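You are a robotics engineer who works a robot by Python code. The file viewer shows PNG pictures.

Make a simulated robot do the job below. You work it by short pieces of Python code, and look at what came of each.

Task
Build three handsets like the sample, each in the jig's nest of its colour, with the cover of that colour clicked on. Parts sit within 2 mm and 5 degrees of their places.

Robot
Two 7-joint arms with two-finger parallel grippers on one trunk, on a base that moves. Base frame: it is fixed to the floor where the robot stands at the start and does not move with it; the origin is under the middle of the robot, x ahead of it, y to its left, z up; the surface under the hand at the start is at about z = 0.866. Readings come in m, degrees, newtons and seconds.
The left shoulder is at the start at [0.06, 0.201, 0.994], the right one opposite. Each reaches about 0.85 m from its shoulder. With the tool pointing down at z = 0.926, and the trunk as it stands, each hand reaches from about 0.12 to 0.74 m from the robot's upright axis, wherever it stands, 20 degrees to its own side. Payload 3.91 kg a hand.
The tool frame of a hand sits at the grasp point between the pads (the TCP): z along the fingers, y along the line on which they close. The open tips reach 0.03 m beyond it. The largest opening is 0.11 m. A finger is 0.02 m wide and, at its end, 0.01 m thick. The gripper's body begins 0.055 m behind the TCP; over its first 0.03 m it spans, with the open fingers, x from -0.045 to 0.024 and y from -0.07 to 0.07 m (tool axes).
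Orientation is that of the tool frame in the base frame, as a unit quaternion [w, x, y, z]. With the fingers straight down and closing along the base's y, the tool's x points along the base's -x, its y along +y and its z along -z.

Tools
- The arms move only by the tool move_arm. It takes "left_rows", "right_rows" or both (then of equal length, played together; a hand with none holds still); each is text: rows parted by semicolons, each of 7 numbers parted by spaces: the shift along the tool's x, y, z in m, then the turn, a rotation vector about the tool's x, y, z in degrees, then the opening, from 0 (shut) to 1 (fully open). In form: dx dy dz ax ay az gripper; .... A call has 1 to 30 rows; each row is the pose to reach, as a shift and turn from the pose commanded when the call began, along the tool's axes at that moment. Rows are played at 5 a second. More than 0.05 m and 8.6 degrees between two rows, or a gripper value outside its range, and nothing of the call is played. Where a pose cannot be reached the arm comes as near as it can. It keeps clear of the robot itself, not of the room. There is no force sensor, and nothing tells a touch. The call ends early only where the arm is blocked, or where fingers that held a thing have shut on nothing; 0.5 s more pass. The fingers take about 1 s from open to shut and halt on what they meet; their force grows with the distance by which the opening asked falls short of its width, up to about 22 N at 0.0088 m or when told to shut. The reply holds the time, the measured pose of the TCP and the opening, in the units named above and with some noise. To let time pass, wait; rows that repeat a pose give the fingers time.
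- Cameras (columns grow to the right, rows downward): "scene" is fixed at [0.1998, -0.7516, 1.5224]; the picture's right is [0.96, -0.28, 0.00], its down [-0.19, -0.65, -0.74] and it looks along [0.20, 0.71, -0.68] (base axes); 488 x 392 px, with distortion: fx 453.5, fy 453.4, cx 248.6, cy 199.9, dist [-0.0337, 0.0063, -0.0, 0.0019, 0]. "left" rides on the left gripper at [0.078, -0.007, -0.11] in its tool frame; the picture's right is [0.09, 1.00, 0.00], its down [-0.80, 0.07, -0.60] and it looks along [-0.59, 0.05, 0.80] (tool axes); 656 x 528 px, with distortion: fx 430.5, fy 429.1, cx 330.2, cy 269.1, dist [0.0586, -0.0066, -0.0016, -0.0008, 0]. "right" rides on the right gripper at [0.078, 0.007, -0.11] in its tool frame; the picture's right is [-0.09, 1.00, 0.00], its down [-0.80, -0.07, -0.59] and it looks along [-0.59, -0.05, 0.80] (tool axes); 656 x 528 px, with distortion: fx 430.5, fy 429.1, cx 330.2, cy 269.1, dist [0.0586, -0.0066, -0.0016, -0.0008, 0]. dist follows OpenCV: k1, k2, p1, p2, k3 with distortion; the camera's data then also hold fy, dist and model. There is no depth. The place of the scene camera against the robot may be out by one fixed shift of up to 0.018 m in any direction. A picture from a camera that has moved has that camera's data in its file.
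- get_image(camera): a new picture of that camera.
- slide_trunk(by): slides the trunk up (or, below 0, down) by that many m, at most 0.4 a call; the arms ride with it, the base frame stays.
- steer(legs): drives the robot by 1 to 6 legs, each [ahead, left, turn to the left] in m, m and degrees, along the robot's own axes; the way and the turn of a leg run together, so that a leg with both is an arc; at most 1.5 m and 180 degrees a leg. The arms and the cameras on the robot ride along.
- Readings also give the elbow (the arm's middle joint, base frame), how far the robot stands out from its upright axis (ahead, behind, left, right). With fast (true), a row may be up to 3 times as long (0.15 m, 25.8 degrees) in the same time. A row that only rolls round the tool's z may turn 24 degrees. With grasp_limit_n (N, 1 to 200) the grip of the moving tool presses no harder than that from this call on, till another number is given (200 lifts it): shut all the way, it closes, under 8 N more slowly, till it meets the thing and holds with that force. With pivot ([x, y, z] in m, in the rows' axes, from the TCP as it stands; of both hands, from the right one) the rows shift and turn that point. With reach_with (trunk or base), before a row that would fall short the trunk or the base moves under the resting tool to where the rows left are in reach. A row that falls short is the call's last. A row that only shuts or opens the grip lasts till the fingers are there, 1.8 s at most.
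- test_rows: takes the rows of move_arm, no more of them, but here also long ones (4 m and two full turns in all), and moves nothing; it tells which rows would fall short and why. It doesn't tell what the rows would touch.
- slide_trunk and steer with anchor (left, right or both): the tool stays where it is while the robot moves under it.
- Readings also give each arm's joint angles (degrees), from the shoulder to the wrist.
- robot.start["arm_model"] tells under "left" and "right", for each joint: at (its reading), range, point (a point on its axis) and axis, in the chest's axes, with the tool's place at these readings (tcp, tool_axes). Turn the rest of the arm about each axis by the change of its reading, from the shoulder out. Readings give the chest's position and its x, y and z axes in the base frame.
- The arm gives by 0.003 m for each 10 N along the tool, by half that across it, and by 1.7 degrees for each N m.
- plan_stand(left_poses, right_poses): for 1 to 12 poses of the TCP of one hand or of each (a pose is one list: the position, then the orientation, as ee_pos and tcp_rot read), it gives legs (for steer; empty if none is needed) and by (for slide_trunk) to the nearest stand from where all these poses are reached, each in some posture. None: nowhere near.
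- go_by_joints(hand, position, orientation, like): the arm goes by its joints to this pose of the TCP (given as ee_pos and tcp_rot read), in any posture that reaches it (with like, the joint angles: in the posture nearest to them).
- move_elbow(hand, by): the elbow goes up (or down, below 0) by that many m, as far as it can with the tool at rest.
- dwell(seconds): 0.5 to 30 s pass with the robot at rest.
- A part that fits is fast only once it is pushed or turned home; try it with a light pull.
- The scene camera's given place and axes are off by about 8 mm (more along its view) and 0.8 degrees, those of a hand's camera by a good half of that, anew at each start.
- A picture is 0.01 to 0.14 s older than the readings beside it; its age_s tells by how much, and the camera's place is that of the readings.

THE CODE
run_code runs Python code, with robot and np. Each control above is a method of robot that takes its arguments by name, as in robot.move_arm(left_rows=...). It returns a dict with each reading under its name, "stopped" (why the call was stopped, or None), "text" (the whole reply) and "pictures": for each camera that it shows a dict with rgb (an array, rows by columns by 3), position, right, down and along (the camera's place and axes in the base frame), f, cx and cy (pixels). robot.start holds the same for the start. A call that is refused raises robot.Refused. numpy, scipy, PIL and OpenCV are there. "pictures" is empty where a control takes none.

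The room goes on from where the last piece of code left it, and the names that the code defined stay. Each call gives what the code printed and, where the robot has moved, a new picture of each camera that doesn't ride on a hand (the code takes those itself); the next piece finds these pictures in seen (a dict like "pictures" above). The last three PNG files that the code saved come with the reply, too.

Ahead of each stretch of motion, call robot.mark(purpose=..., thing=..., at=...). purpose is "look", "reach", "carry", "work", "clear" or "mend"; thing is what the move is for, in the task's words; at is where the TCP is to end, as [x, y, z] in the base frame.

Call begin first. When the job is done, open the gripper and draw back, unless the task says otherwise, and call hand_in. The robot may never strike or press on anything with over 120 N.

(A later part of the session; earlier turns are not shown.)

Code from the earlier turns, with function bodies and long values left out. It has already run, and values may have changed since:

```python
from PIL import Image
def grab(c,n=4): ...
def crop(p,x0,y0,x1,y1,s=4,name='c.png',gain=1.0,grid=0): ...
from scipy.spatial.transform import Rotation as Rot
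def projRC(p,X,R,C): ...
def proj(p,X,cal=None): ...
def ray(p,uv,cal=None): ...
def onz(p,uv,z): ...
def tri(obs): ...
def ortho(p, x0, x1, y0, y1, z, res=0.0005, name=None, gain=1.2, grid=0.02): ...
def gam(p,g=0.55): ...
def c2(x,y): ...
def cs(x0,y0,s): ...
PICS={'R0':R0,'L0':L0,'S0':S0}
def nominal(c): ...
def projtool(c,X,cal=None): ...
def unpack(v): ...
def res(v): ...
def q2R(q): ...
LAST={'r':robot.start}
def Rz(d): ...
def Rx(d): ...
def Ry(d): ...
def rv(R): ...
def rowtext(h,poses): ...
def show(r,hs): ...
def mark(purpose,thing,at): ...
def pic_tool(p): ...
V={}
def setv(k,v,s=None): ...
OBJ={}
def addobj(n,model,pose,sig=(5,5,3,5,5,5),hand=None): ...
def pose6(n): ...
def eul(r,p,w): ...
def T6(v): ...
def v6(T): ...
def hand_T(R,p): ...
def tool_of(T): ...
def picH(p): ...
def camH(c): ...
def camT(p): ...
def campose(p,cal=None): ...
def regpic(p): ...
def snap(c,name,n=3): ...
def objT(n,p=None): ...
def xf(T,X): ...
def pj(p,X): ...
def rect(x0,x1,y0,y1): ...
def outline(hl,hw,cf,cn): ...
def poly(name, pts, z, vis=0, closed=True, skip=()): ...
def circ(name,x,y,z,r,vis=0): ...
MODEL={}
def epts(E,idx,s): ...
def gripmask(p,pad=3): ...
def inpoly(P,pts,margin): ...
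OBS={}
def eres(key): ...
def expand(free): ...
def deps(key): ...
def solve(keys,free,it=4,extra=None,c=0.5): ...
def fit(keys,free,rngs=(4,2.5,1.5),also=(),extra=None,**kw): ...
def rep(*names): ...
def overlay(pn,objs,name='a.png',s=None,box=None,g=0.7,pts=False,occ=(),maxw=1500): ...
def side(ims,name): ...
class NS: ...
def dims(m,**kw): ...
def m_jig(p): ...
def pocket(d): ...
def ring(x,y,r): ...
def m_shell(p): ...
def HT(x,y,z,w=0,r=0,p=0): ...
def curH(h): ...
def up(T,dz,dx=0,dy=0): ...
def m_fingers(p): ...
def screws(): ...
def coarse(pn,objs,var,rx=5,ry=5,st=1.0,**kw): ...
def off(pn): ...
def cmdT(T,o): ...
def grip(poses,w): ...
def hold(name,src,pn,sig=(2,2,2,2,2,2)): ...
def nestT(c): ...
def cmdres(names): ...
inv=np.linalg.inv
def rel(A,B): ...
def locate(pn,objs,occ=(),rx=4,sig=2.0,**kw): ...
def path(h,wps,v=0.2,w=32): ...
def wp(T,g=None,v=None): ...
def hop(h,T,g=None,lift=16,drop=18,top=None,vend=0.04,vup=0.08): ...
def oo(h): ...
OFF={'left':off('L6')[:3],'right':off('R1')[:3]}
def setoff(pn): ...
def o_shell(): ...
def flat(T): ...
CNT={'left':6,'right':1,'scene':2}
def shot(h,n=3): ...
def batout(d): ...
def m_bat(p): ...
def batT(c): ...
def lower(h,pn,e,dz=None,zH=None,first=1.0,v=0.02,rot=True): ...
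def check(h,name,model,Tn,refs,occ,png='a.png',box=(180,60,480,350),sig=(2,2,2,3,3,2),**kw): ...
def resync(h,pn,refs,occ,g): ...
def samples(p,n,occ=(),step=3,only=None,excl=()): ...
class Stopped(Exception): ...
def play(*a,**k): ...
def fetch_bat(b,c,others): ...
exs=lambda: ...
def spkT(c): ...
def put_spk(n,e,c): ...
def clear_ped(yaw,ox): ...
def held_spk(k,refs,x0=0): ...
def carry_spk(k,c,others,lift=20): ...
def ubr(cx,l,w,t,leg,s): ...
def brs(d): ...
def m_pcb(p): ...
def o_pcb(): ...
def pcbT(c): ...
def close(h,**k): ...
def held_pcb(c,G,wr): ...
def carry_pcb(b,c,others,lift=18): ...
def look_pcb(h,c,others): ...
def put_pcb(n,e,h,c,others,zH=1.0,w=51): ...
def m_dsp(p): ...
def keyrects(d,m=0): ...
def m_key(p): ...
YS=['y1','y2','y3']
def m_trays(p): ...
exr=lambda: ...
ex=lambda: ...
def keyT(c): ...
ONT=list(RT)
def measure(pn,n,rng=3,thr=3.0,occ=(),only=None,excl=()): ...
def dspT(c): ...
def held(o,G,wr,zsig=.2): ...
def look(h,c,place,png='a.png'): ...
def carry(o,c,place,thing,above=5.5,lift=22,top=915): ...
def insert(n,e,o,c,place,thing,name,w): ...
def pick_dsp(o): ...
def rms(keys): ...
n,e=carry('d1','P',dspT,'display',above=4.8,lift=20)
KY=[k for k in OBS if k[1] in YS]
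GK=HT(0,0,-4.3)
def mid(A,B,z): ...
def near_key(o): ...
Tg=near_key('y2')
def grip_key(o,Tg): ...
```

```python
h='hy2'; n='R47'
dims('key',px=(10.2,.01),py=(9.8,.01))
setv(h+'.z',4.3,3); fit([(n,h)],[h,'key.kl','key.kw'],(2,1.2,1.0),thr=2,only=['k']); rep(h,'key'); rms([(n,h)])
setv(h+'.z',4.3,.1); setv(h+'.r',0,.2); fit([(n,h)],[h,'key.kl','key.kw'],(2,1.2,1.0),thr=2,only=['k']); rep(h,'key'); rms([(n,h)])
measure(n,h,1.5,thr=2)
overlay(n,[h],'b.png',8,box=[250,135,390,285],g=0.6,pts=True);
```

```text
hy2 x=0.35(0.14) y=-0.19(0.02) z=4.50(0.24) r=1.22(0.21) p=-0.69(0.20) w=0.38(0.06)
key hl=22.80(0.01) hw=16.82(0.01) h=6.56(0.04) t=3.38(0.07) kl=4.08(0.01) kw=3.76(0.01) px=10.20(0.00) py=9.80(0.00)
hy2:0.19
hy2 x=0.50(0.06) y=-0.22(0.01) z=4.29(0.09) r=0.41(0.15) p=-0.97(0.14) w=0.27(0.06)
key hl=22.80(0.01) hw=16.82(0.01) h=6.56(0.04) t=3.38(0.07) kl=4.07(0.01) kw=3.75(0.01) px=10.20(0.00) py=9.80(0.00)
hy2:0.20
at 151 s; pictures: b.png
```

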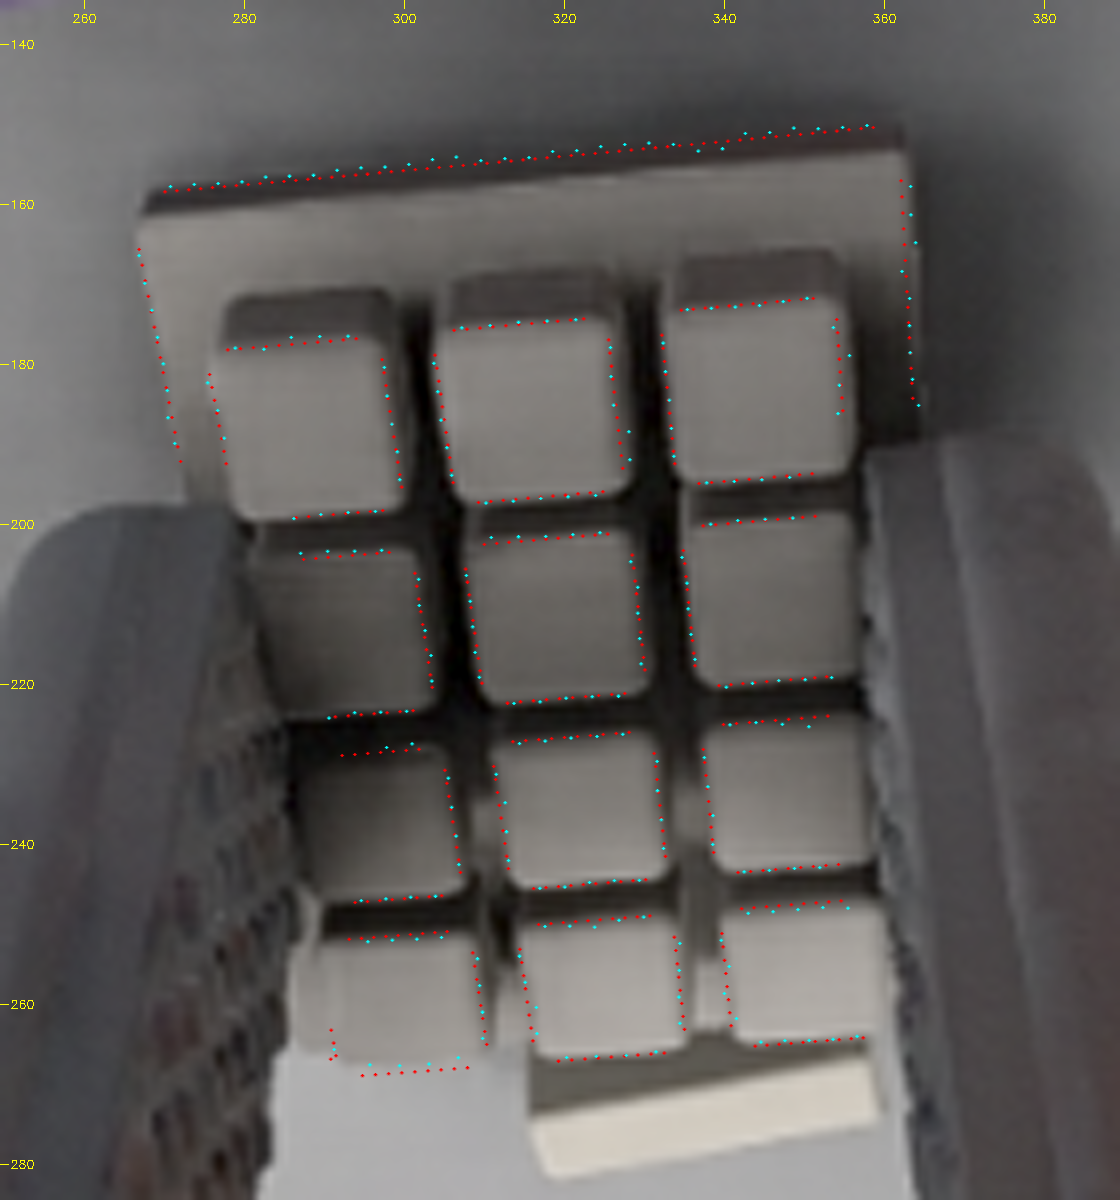

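```python
def m_key(p):
    d=NS('key'); o=rect(-d.hl,d.hl,-d.hw,d.hw); return poly('t',o,-d.h,-1)+poly('b',o,-d.h-d.t,1)+sum([poly('k',r,0) for r in keyrects(d)],[])+poly('n',o,-d.h,1,skip=[0,1,2])
MODEL['key']=m_key; V['key.kw']=3.83
for o in YS: OBJ[o]['excl']=['n']
def key_in_hand(h,n,g):
    addobj(h,'key',(g[0],0,g[2],0,g[4],0),(1.5,.03,.15,.1,.5,.1),hand=True); OBJ[h]['only']=['k1','k3','n','t']
    OBS.pop((n,h),None); fit([(n,h)],[h],(2.5,1.5,1.0),thr=2); rep(h); rms([(n,h)])
    o=OBS[(n,h)]; E=m_key(None); r=eres((n,h))
    print({k:round(float(np.mean([x for x,i in zip(r,o['idx']) if E[i][0]==k])),2) for k in {E[i][0] for i in o['idx']}})
key_in_hand(h,n,[0.35,0,4.29,0,0.1,0])
def keyT(c): return objT('c'+c)@HT(V['pcb.kx'],0,9.8)
n,e=carry('y2','G',keyT,'keypad',above=4.8,lift=32,top=922)
```

```text
hy2 x=0.28(0.07) y=-0.01(0.03) z=4.64(0.13) r=0.04(0.09) p=-0.64(0.14) w=-0.08(0.07)
hy2:0.26
{'k1': -0.02, 't2': 0.22, 't0': 0.34, 'n3': 0.46, 'k3': -0.03}
right t 154.6 cmd [0.3485 0.0009 0.9244] err mm [ 0.7  0.5 -0.1] rot [ 0.04  0.28 -0.35] w 0.0272 stopped None
R48 off [ 0.38  0.5  -1.19 -0.09  0.14 -0.27] H [348.56   1.39 893.22  -0.12   0.77   0.08] sd [0.02 0.02 0.05 0.02 0.02 0.01]
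J:0.33 cP:0.07 cO:0.12 cG:0.15
board moved [-0.05  0.01  0.    0.    0.    0.04]
hy2 x=0.20(0.08) y=-0.01(0.03) z=4.69(0.13) r=0.06(0.09) p=-0.59(0.13) w=-0.13(0.07)
error [ 0.37  0.42  4.15 -0.06  0.15 -0.35]
at 155 s; pictures: scene, a.png
```

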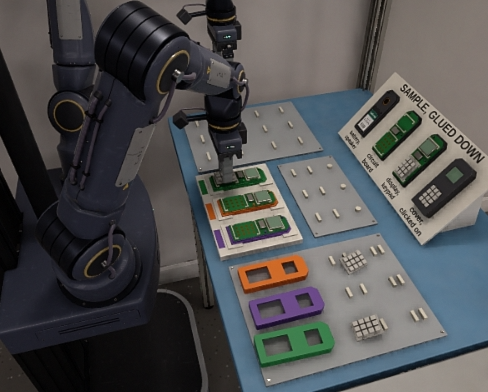

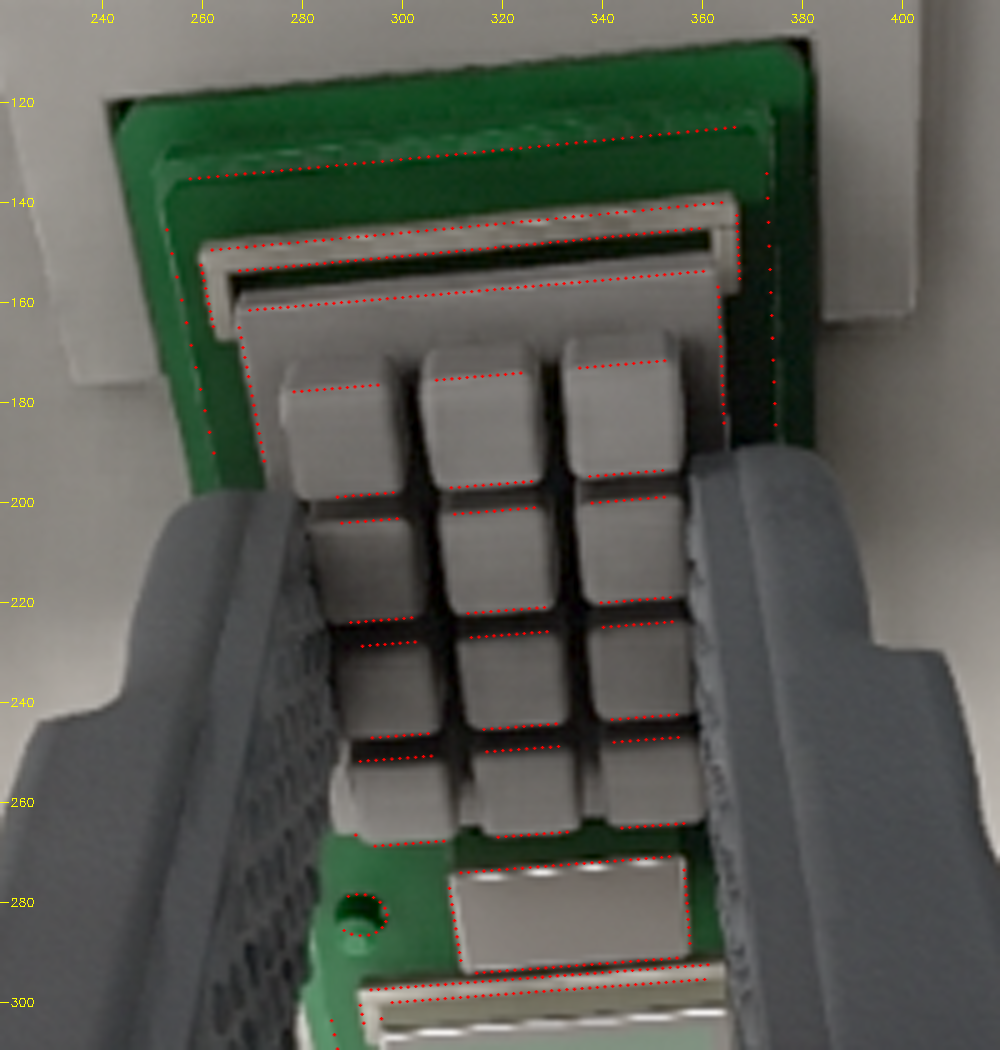

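```python
def insert_key(n,e,o,c):
    try: insert(n,e,o,c,keyT,'keypad','y'+c,36)
    except AssertionError:
        if 'y'+c not in OBJ: raise
    n='R%d'%CNT['right']; name='y'+c
    fit([(n,name)],[name,'key.kw'],(1.2,1.0),thr=2,only=['k']); V['key.kw']=3.83; e=rel(keyT(c),objT(name)); print('SEAT keys only',e)
    assert abs(e[2])<0.9 and max(abs(e[3:5]))<1.8
insert_key(n,e,'y2','G')
```

```text
right t 155.3 cmd [0.3482 0.0005 0.9232] err mm [0.4 0.8 0.5] rot [-0.08  0.17 -0.16] w 0.0272 stopped None
R49 off [ 0.24  0.6  -0.64 -0.08  0.11  0.  ] H [348.08   1.11 892.53  -0.12   0.75   0.51] sd [0.02 0.02 0.04 0.02 0.02 0.01]
J:0.32 cP:0.08 cO:0.13 cG:0.15
board moved [-0.04 -0.01  0.    0.    0.    0.01]
hy2 x=0.21(0.08) y=-0.00(0.03) z=4.67(0.13) r=0.07(0.09) p=-0.60(0.13) w=-0.14(0.07)
error [-0.07  0.16  3.44 -0.05  0.11  0.05]
right t 156.3 cmd [0.3482 0.0004 0.9201] err mm [-0.2 -0.3 -0.5] rot [-0.08  0.17 -0.05] w 0.0272 stopped None
R50 off [ 0.12 -0.05 -0.16 -0.02  0.09  0.09] H [348.01   0.36 889.97  -0.05   0.73   0.6 ] sd [0.02 0.02 0.04 0.02 0.03 0.01]
J:0.32 cP:0.08 cO:0.13 cG:0.17
board moved [-0.08 -0.06  0.    0.    0.    0.06]
hy2 x=0.20(0.07) y=-0.00(0.03) z=4.69(0.13) r=0.05(0.09) p=-0.65(0.13) w=-0.12(0.07)
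error [-0.07 -0.51  0.9  -0.01  0.05  0.1 ]
right t 157.1 cmd [0.3482 0.0004 0.9201] err mm [-0.5 -0.7 -1.1] rot [-0.08  0.28 -0.05] w 0.0358 stopped None
R51 off [ 0.94  0.08 -0.89 -0.21  0.15  0.08] H [348.83   0.49 889.23  -0.24   0.79   0.58] sd [0.02 0.02 0.04 0.02 0.03 0.01]
J:0.33 cP:0.09 cO:0.12 cG:0.35
SEAT yG [ 0.16 -0.38  0.04  0.43 -0.92  0.56]
yG:0.24
SEAT keys only [ 0.41 -0.48 -0.4   0.48 -1.26  0.67]
at 157 s; pictures: scene, a.png, c.png
```

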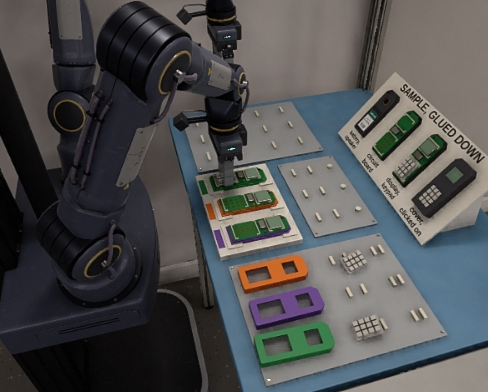

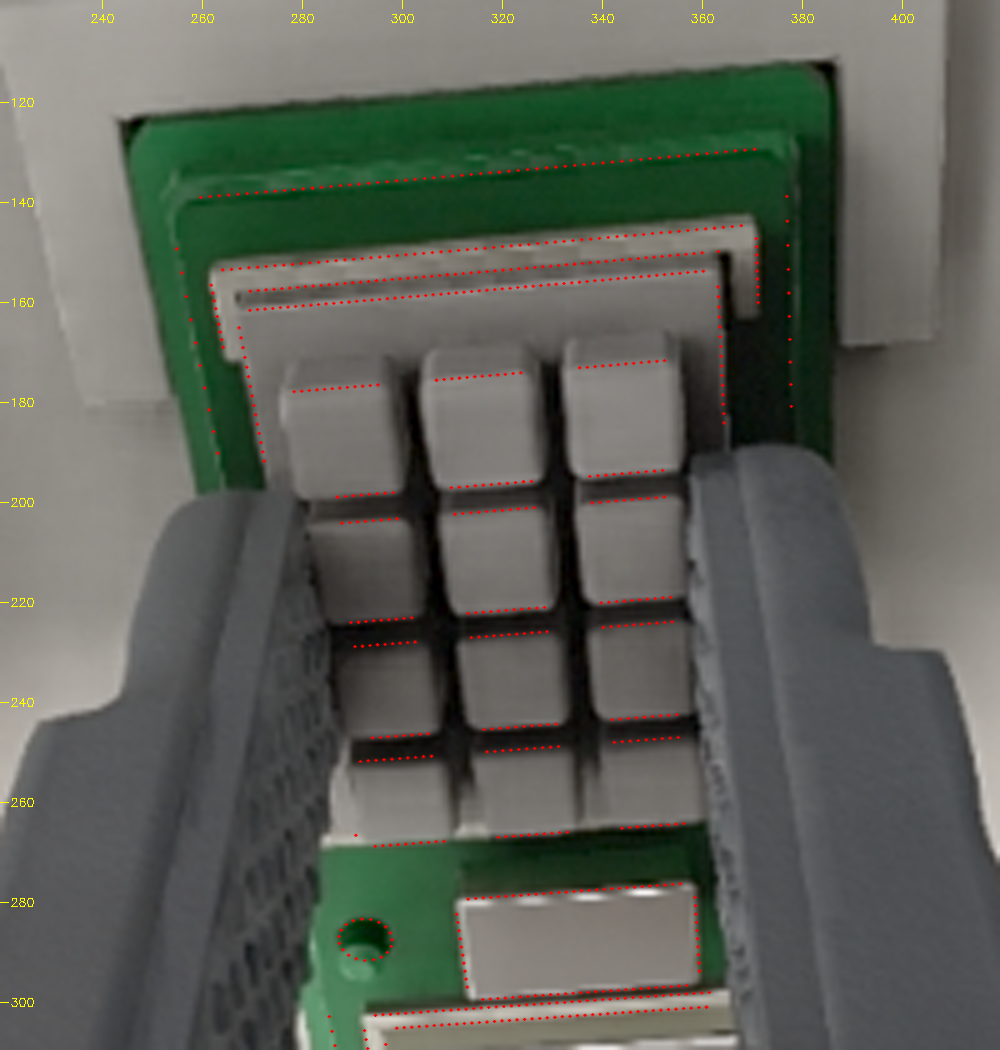

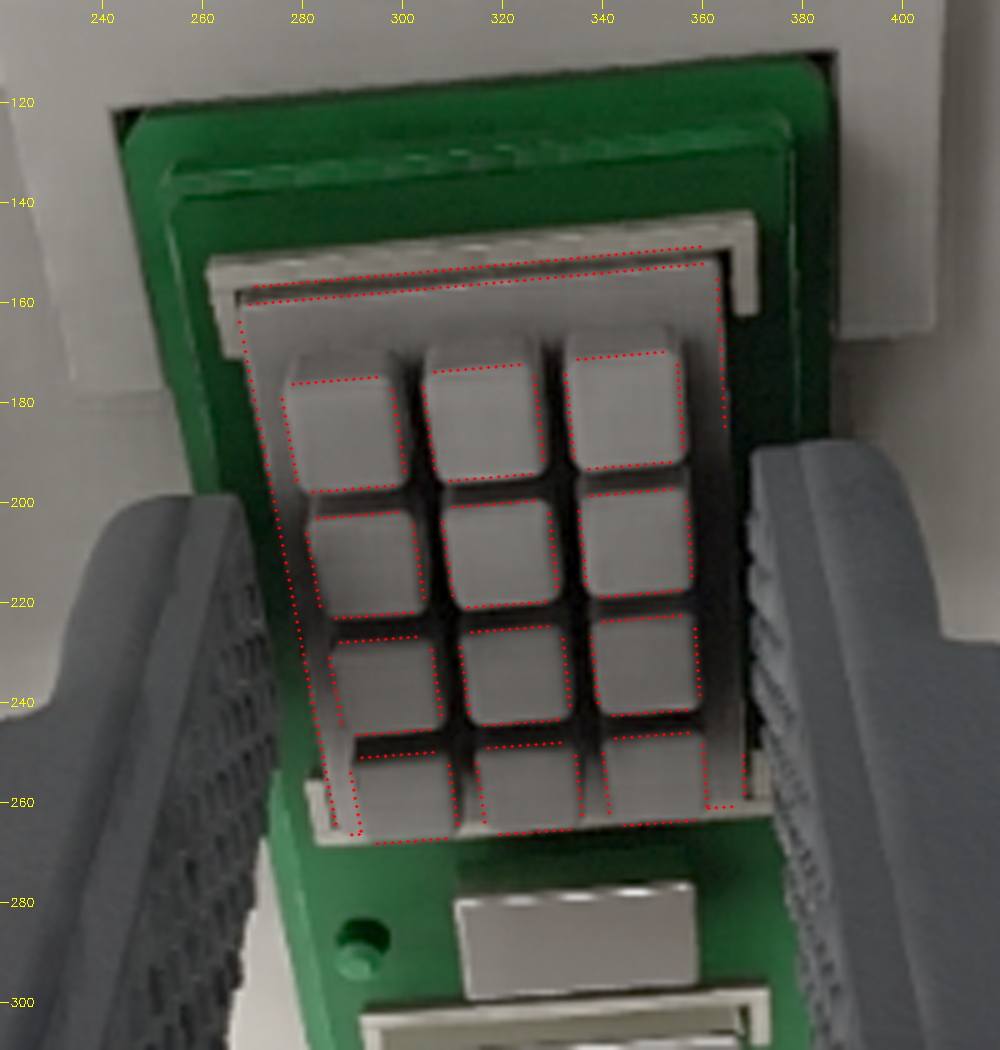

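```python
def grip_key(o,Tg):
    T=cmdT(Tg@HT(0,0,-0.2),OFF['right'])
    mark('reach','keypad',tool_of(T)[0])
    play(right=grip(path('right',[wp(T,35,0.02)]),0),grasp_limit_n=12)
    h='h'+o; ONT.remove(o); n=shot('right'); locate(n,ONT+['TR'],rx=0,occ=ONT+[o]); setoff(n)
    g=rel(picH(PICS[n]),objT(o)); print('expected',g); key_in_hand(h,n,g)
    overlay(n,[h],'c.png',5,box=[230,120,410,290],g=0.6)
    assert 26<LAST['r']['right_grip_width']*1000<28.5 and abs(V[h+'.p']+0.6)<1.2
def carry(o,c,place,thing,above=5.5,lift=22,top=915,pb=0.7):
    h='h'+o; v=pose6(h); v[4]+=pb; Hh=T6(v)
    if max(abs(v[3:5]))<0.5: Hh=flat(Hh)
    T=cmdT(flat(place(c))@inv(Hh),[0.3,0.2,-0.7])
    mark('carry',thing,tool_of(T)[0])
    play(right=hop('right',up(T,above),lift=lift,drop=14,top=top))
    return look(h,c,place)
Tg=near_key('y3'); e=rel(Tg,picH(PICS['R%d'%CNT['right']])); assert max(abs(e[:2]))<2 and abs(e[2]-8)<1.8
grip_key('y3',Tg)
n,e=carry('y3','O',keyT,'keypad',above=4.6,lift=32,top=922)
fit([(n,'yG'),('R51','yG')],['yG'],(1.5,1.0),thr=2,only=['k','t']); print('green keypad',rel(keyT('G'),objT('yG')))
overlay(n,['yG','cG'],'c.png',6,box=[460,70,640,300],occ=['yG','dG']);
```

```text
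right t 161.1 cmd [ 0.4708 -0.4194  0.9153] err mm [-0.5 -0.5  0.1] rot [-0.05  0.05  0.03] w 0.0389 stopped None
R52 off [-0.16 -0.71 -1.64  0.11 -0.02  0.06] H [ 480.79 -419.97  885.41    2.39  -19.67   -6.07] sd [0.06 0.02 0.06 0.02 0.02 0.02]
y1:0.21 y3:0.26 r2f:0.09 r2a:0.18 r2b:0.15 r3a:0.21 r3b:0.14 TR:0.20
[-0.81 -0.29  7.62  0.13 -0.02  0.06]
right t 163.0 cmd [ 0.4742 -0.4191  0.9082] err mm [ 1.4  1.7 -0.5] rot [0.18 0.26 0.07] w 0.0271 stopped None
R53 off [ 0.52 -0.77 -0.98  0.08  0.16  0.03] H [ 484.89 -419.79  878.99    2.36  -19.49   -6.11] sd [0.1  0.04 0.07 0.03 0.03 0.04]
y1:0.19 r2f:0.09 r2a:0.21 r2b:0.19 r3a:0.20 r3b:0.18 TR:0.17
expected [-0.87 -0.02  4.1  -0.09 -0.16 -0.02]
hy3 x=-0.84(0.07) y=-0.01(0.03) z=4.39(0.12) r=-0.13(0.09) p=-0.96(0.15) w=0.21(0.07)
hy3:0.26
{'k1': -0.02, 't2': 0.12, 't0': 0.27, 'n3': 0.43, 'k3': -0.09}
right t 166.6 cmd [ 0.3492 -0.0787  0.9247] err mm [ 0.2  0.6 -0.7] rot [ 0.   -0.    0.09] w 0.0269 stopped None
R54 off [ 0.05  0.27 -0.63 -0.07  0.03  0.05] H [349.25 -78.45 894.06  -0.07   0.03  -0.16] sd [0.01 0.01 0.02 0.01 0.02 0.01]
J:0.35 cP:0.13 cO:0.14 cG:0.23
board moved [-0.01 -0.09  0.    0.    0.   -0.03]
hy3 x=-0.99(0.07) y=-0.01(0.03) z=4.47(0.13) r=-0.09(0.09) p=-0.51(0.14) w=0.14(0.07)
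error [-0.39  0.16  4.76 -0.19 -0.53  0.  ]
green keypad [-0.02 -0.34  0.54  0.29 -0.33  0.54]
at 167 s; pictures: scene, b.png, a.png, c.png
```

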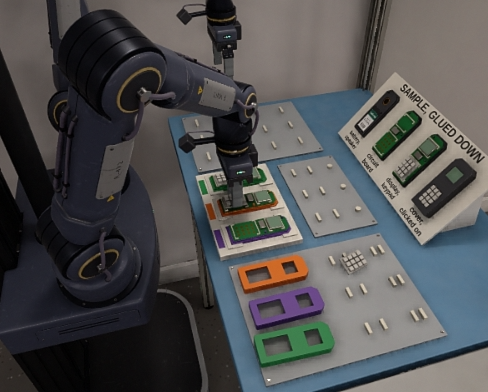

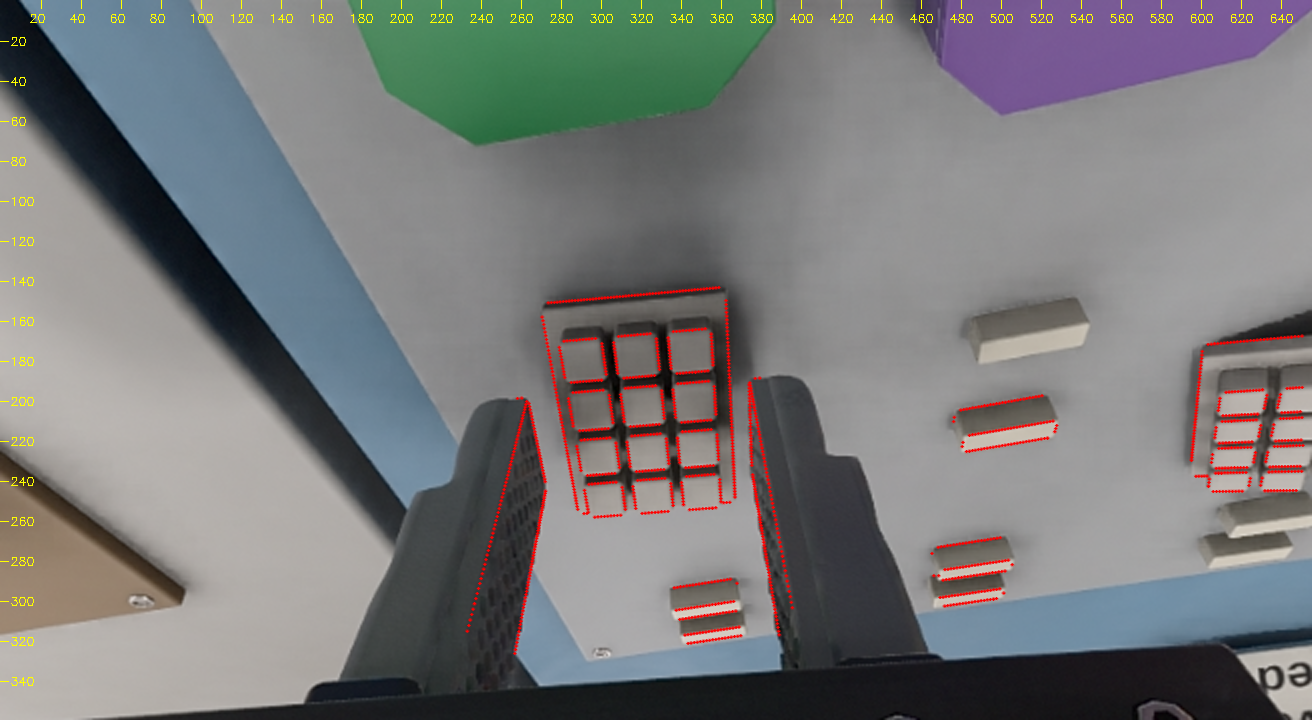

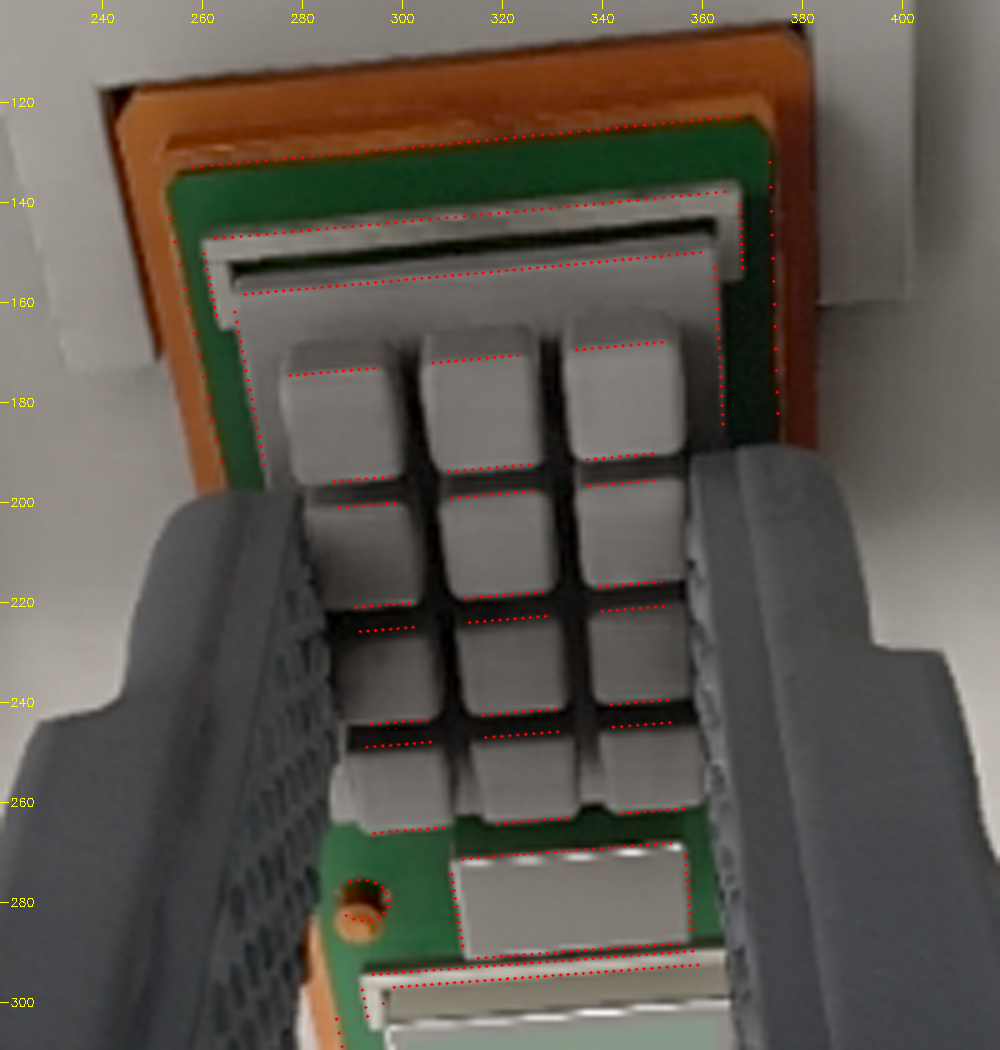

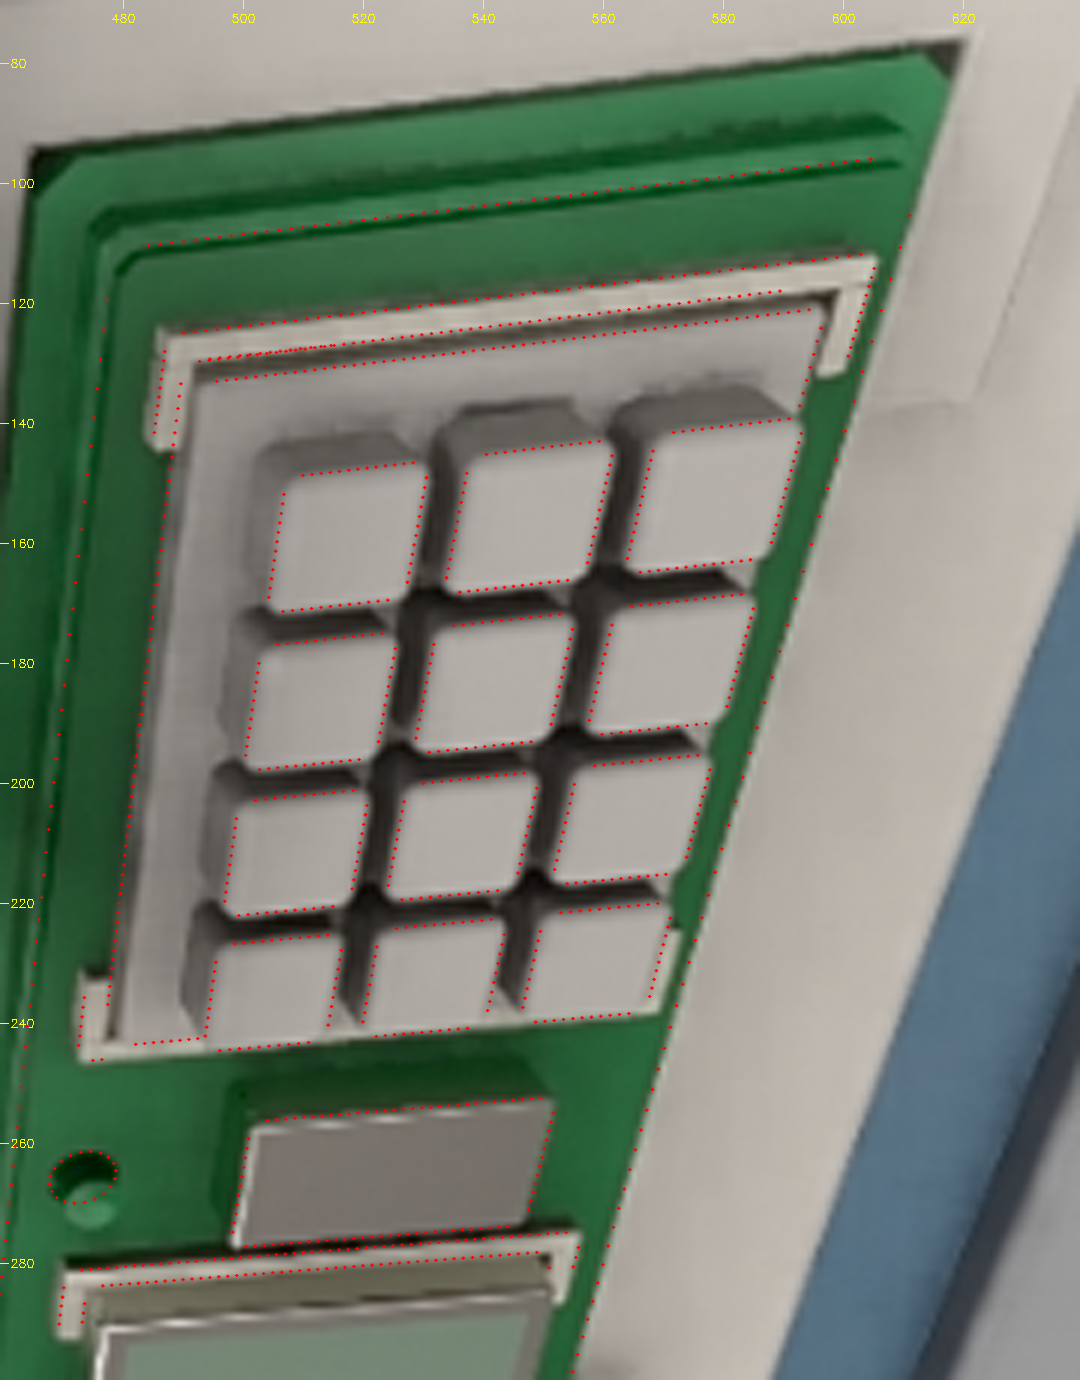

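```python
def keyT(c): return objT('c'+c)@HT(V['pcb.kx'],0,10.1)
e=rel(keyT('O'),objT('hy3',PICS[n]))
insert_key(n,e,'y3','O')
Image.open('c.png').save('d.png')
Tg=near_key('y1'); e=rel(Tg,picH(PICS['R%d'%CNT['right']])); assert max(abs(e[:2]))<2 and abs(e[2]-8)<1.8
```

```text
right t 167.3 cmd [ 0.3496 -0.0789  0.9231] err mm [ 1.1  0.5 -0.4] rot [ 0.  -0.   0.2] w 0.0269 stopped None
R55 off [ 0.15  0.32 -0.29 -0.06 -0.02  0.08] H [349.7  -78.55 892.83  -0.06  -0.02  -0.12] sd [0.01 0.01 0.02 0.01 0.02 0.01]
J:0.40 cP:0.12 cO:0.13 cG:0.21
board moved [0.01 0.   0.   0.   0.   0.02]
hy3 x=-0.98(0.07) y=-0.01(0.03) z=4.47(0.13) r=-0.09(0.09) p=-0.53(0.14) w=0.13(0.07)
error [ 0.06  0.07  3.23 -0.17 -0.6   0.01]
right t 168.1 cmd [ 0.3495 -0.0789  0.9203] err mm [ 0.5 -0.8  0. ] rot [ 0.  -0.   0.2] w 0.0269 stopped None
R56 off [ 0.81 -0.04  0.25 -0.03 -0.01  0.13] H [350.32 -78.94 890.54  -0.03  -0.01  -0.08] sd [0.01 0.01 0.02 0.01 0.02 0.01]
J:0.47 cP:0.12 cO:0.26 cG:0.17
board moved [ 0.13 -0.    0.    0.    0.    0.02]
hy3 x=-0.97(0.07) y=-0.00(0.03) z=4.45(0.13) r=-0.08(0.09) p=-0.53(0.14) w=0.11(0.07)
error [ 0.56 -0.31  0.92 -0.14 -0.58  0.01]
right t 168.9 cmd [ 0.3495 -0.0789  0.9203] err mm [ 1.5  1.9 -1.1] rot [0.   0.11 0.2 ] w 0.036 stopped None
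R57 off [ 0.78  0.6  -0.33 -0.07  0.07  0.1 ] H [350.29 -78.31 889.96  -0.07   0.07  -0.1 ] sd [0.01 0.01 0.02 0.01 0.02 0.01]
J:0.43 cP:0.11 cO:0.23 cG:0.16
SEAT yO [-0.14  0.16  0.91  0.15 -0.07 -0.2 ]
yO:0.22
SEAT keys only [ 0.35  0.05  0.07  0.06 -0.71 -0.18]
right t 172.0 cmd [ 0.5284 -0.2984  0.9131] err mm [ 0.4  1.1 -0.9] rot [-0.1   0.07  0.07] w 0.0389 stopped None
R58 off [ 0.68 -0.43 -0.91 -0.11 -0.01  0.07] H [ 526.42 -288.7   884.09   20.3    -0.05   14.71] sd [0.02 0.02 0.05 0.03 0.03 0.02]
y1:0.20 r1n:0.15 r1f:0.13 r2f:0.12 r2a:0.25 r2b:0.14 TR:0.12
[ 0.19  0.05  8.08 -0.11  0.02  0.07]
at 172 s; pictures: scene, c.png, d.png, b.png
```

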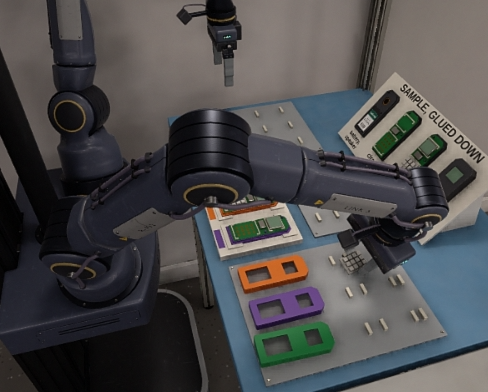

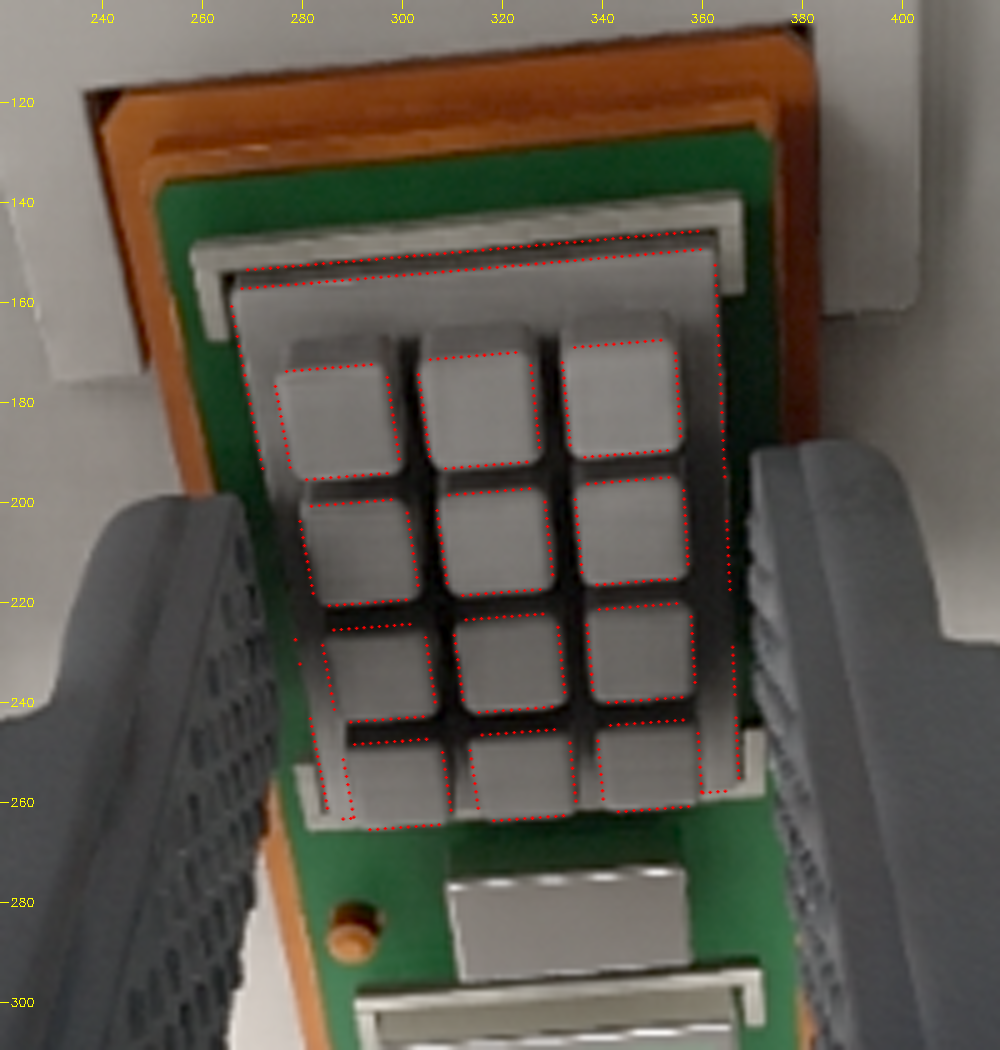

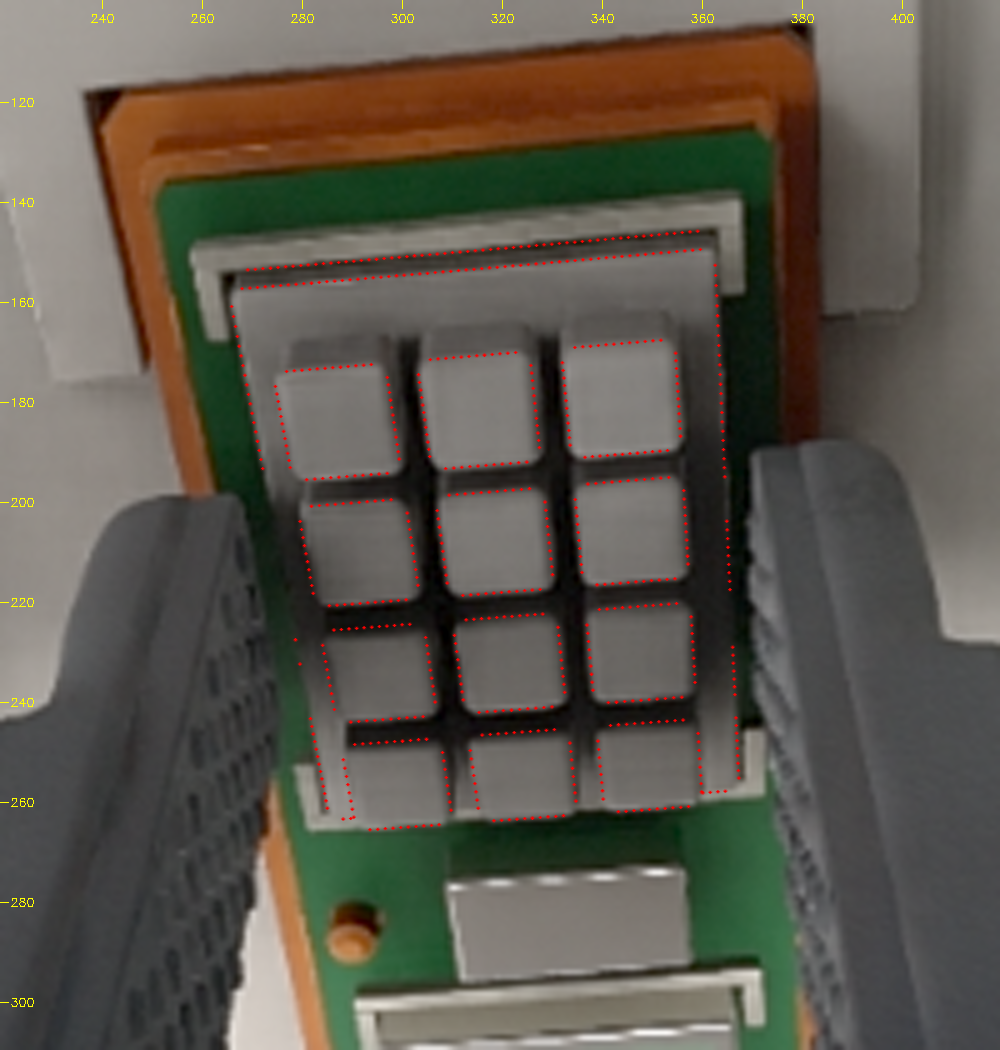

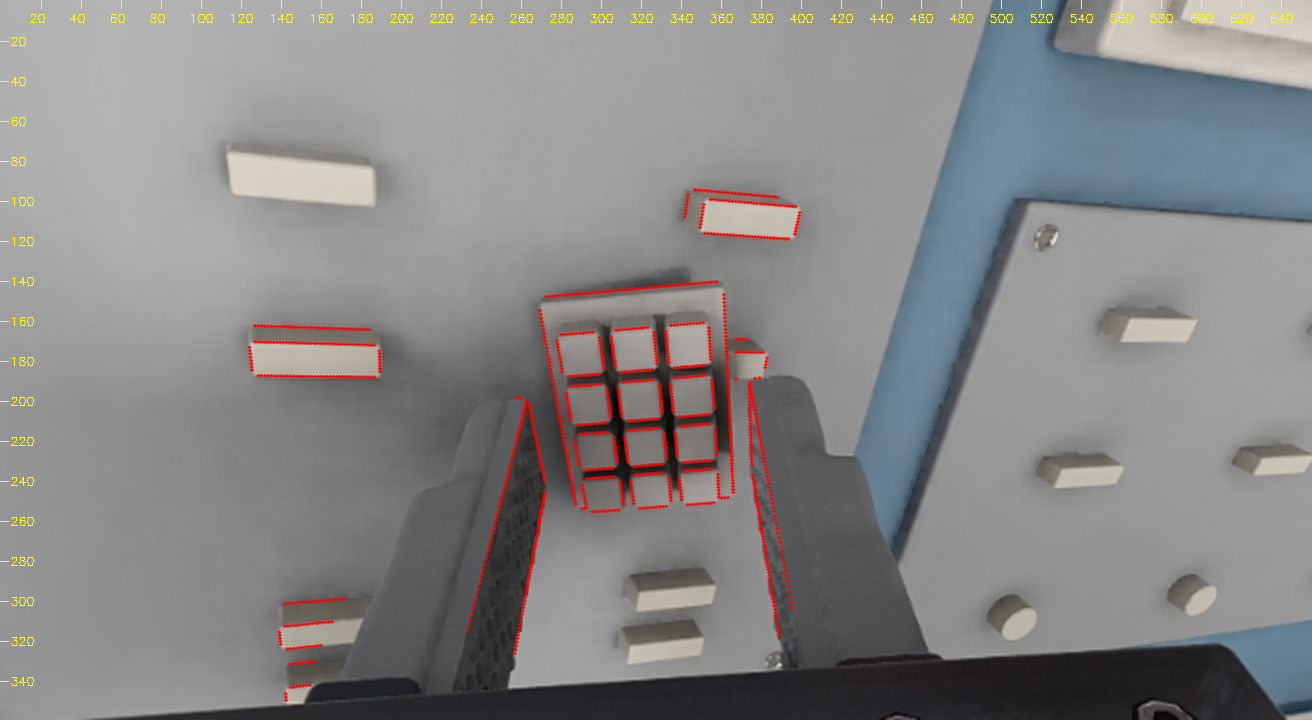

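```python
grip_key('y1',Tg@HT(0,0,0.6))
n,e=carry('y1','P',keyT,'keypad',above=4.3,lift=30,top=918)
fit([(n,'yO'),('R57','yO')],['yO'],(1.5,1.0),thr=2,only=['k','t']); print('orange keypad',rel(keyT('O'),objT('yO')))
overlay(n,['yO','cO'],'b.png',6,box=[460,70,640,300],occ=['yO','dO']);
```

```text
right t 173.9 cmd [ 0.5275 -0.2959  0.9059] err mm [-0.6 -0.2 -1.2] rot [ 0.1   0.23 -0.02] w 0.0269 stopped None
R59 off [-0.22 -0.54 -1.02  0.02  0.23  0.03] H [ 524.68 -286.32  876.77   20.44    0.18   14.68] sd [0.03 0.02 0.05 0.04 0.04 0.03]
r1n:0.10 r1f:0.19 r2f:0.15 r2a:0.23 r2b:0.14 TR:0.09
expected [ 0.88 -0.07  4.05 -0.02 -0.23  0.05]
hy1 x=0.78(0.07) y=-0.01(0.03) z=4.38(0.12) r=-0.09(0.09) p=-0.65(0.14) w=0.12(0.07)
hy1:0.22
{'k1': 0.03, 't2': 0.31, 't0': 0.25, 'n3': 0.33, 'k3': -0.11}
right t 176.8 cmd [ 0.3485 -0.1601  0.9248] err mm [ 0.4  1.2 -0.6] rot [ 0.34  0.   -0.12] w 0.0269 stopped None
R60 off [ 0.23  0.41 -0.5   0.3  -0.07 -0.01] H [ 348.77 -159.7   894.26    0.3    -0.07    0.  ] sd [0.02 0.02 0.04 0.02 0.02 0.01]
J:0.27 cP:0.11 cO:0.13 cG:0.22
board moved [-0.   0.1  0.   0.   0.   0. ]
hy1 x=0.71(0.07) y=0.00(0.03) z=4.43(0.13) r=-0.06(0.09) p=-0.60(0.13) w=0.06(0.07)
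error [-0.15  0.1   4.55  0.21 -0.72 -0.07]
orange keypad [ 0.37  0.07  0.18  0.21 -0.24 -0.24]
at 177 s; pictures: scene, c.png, a.png, b.png
```

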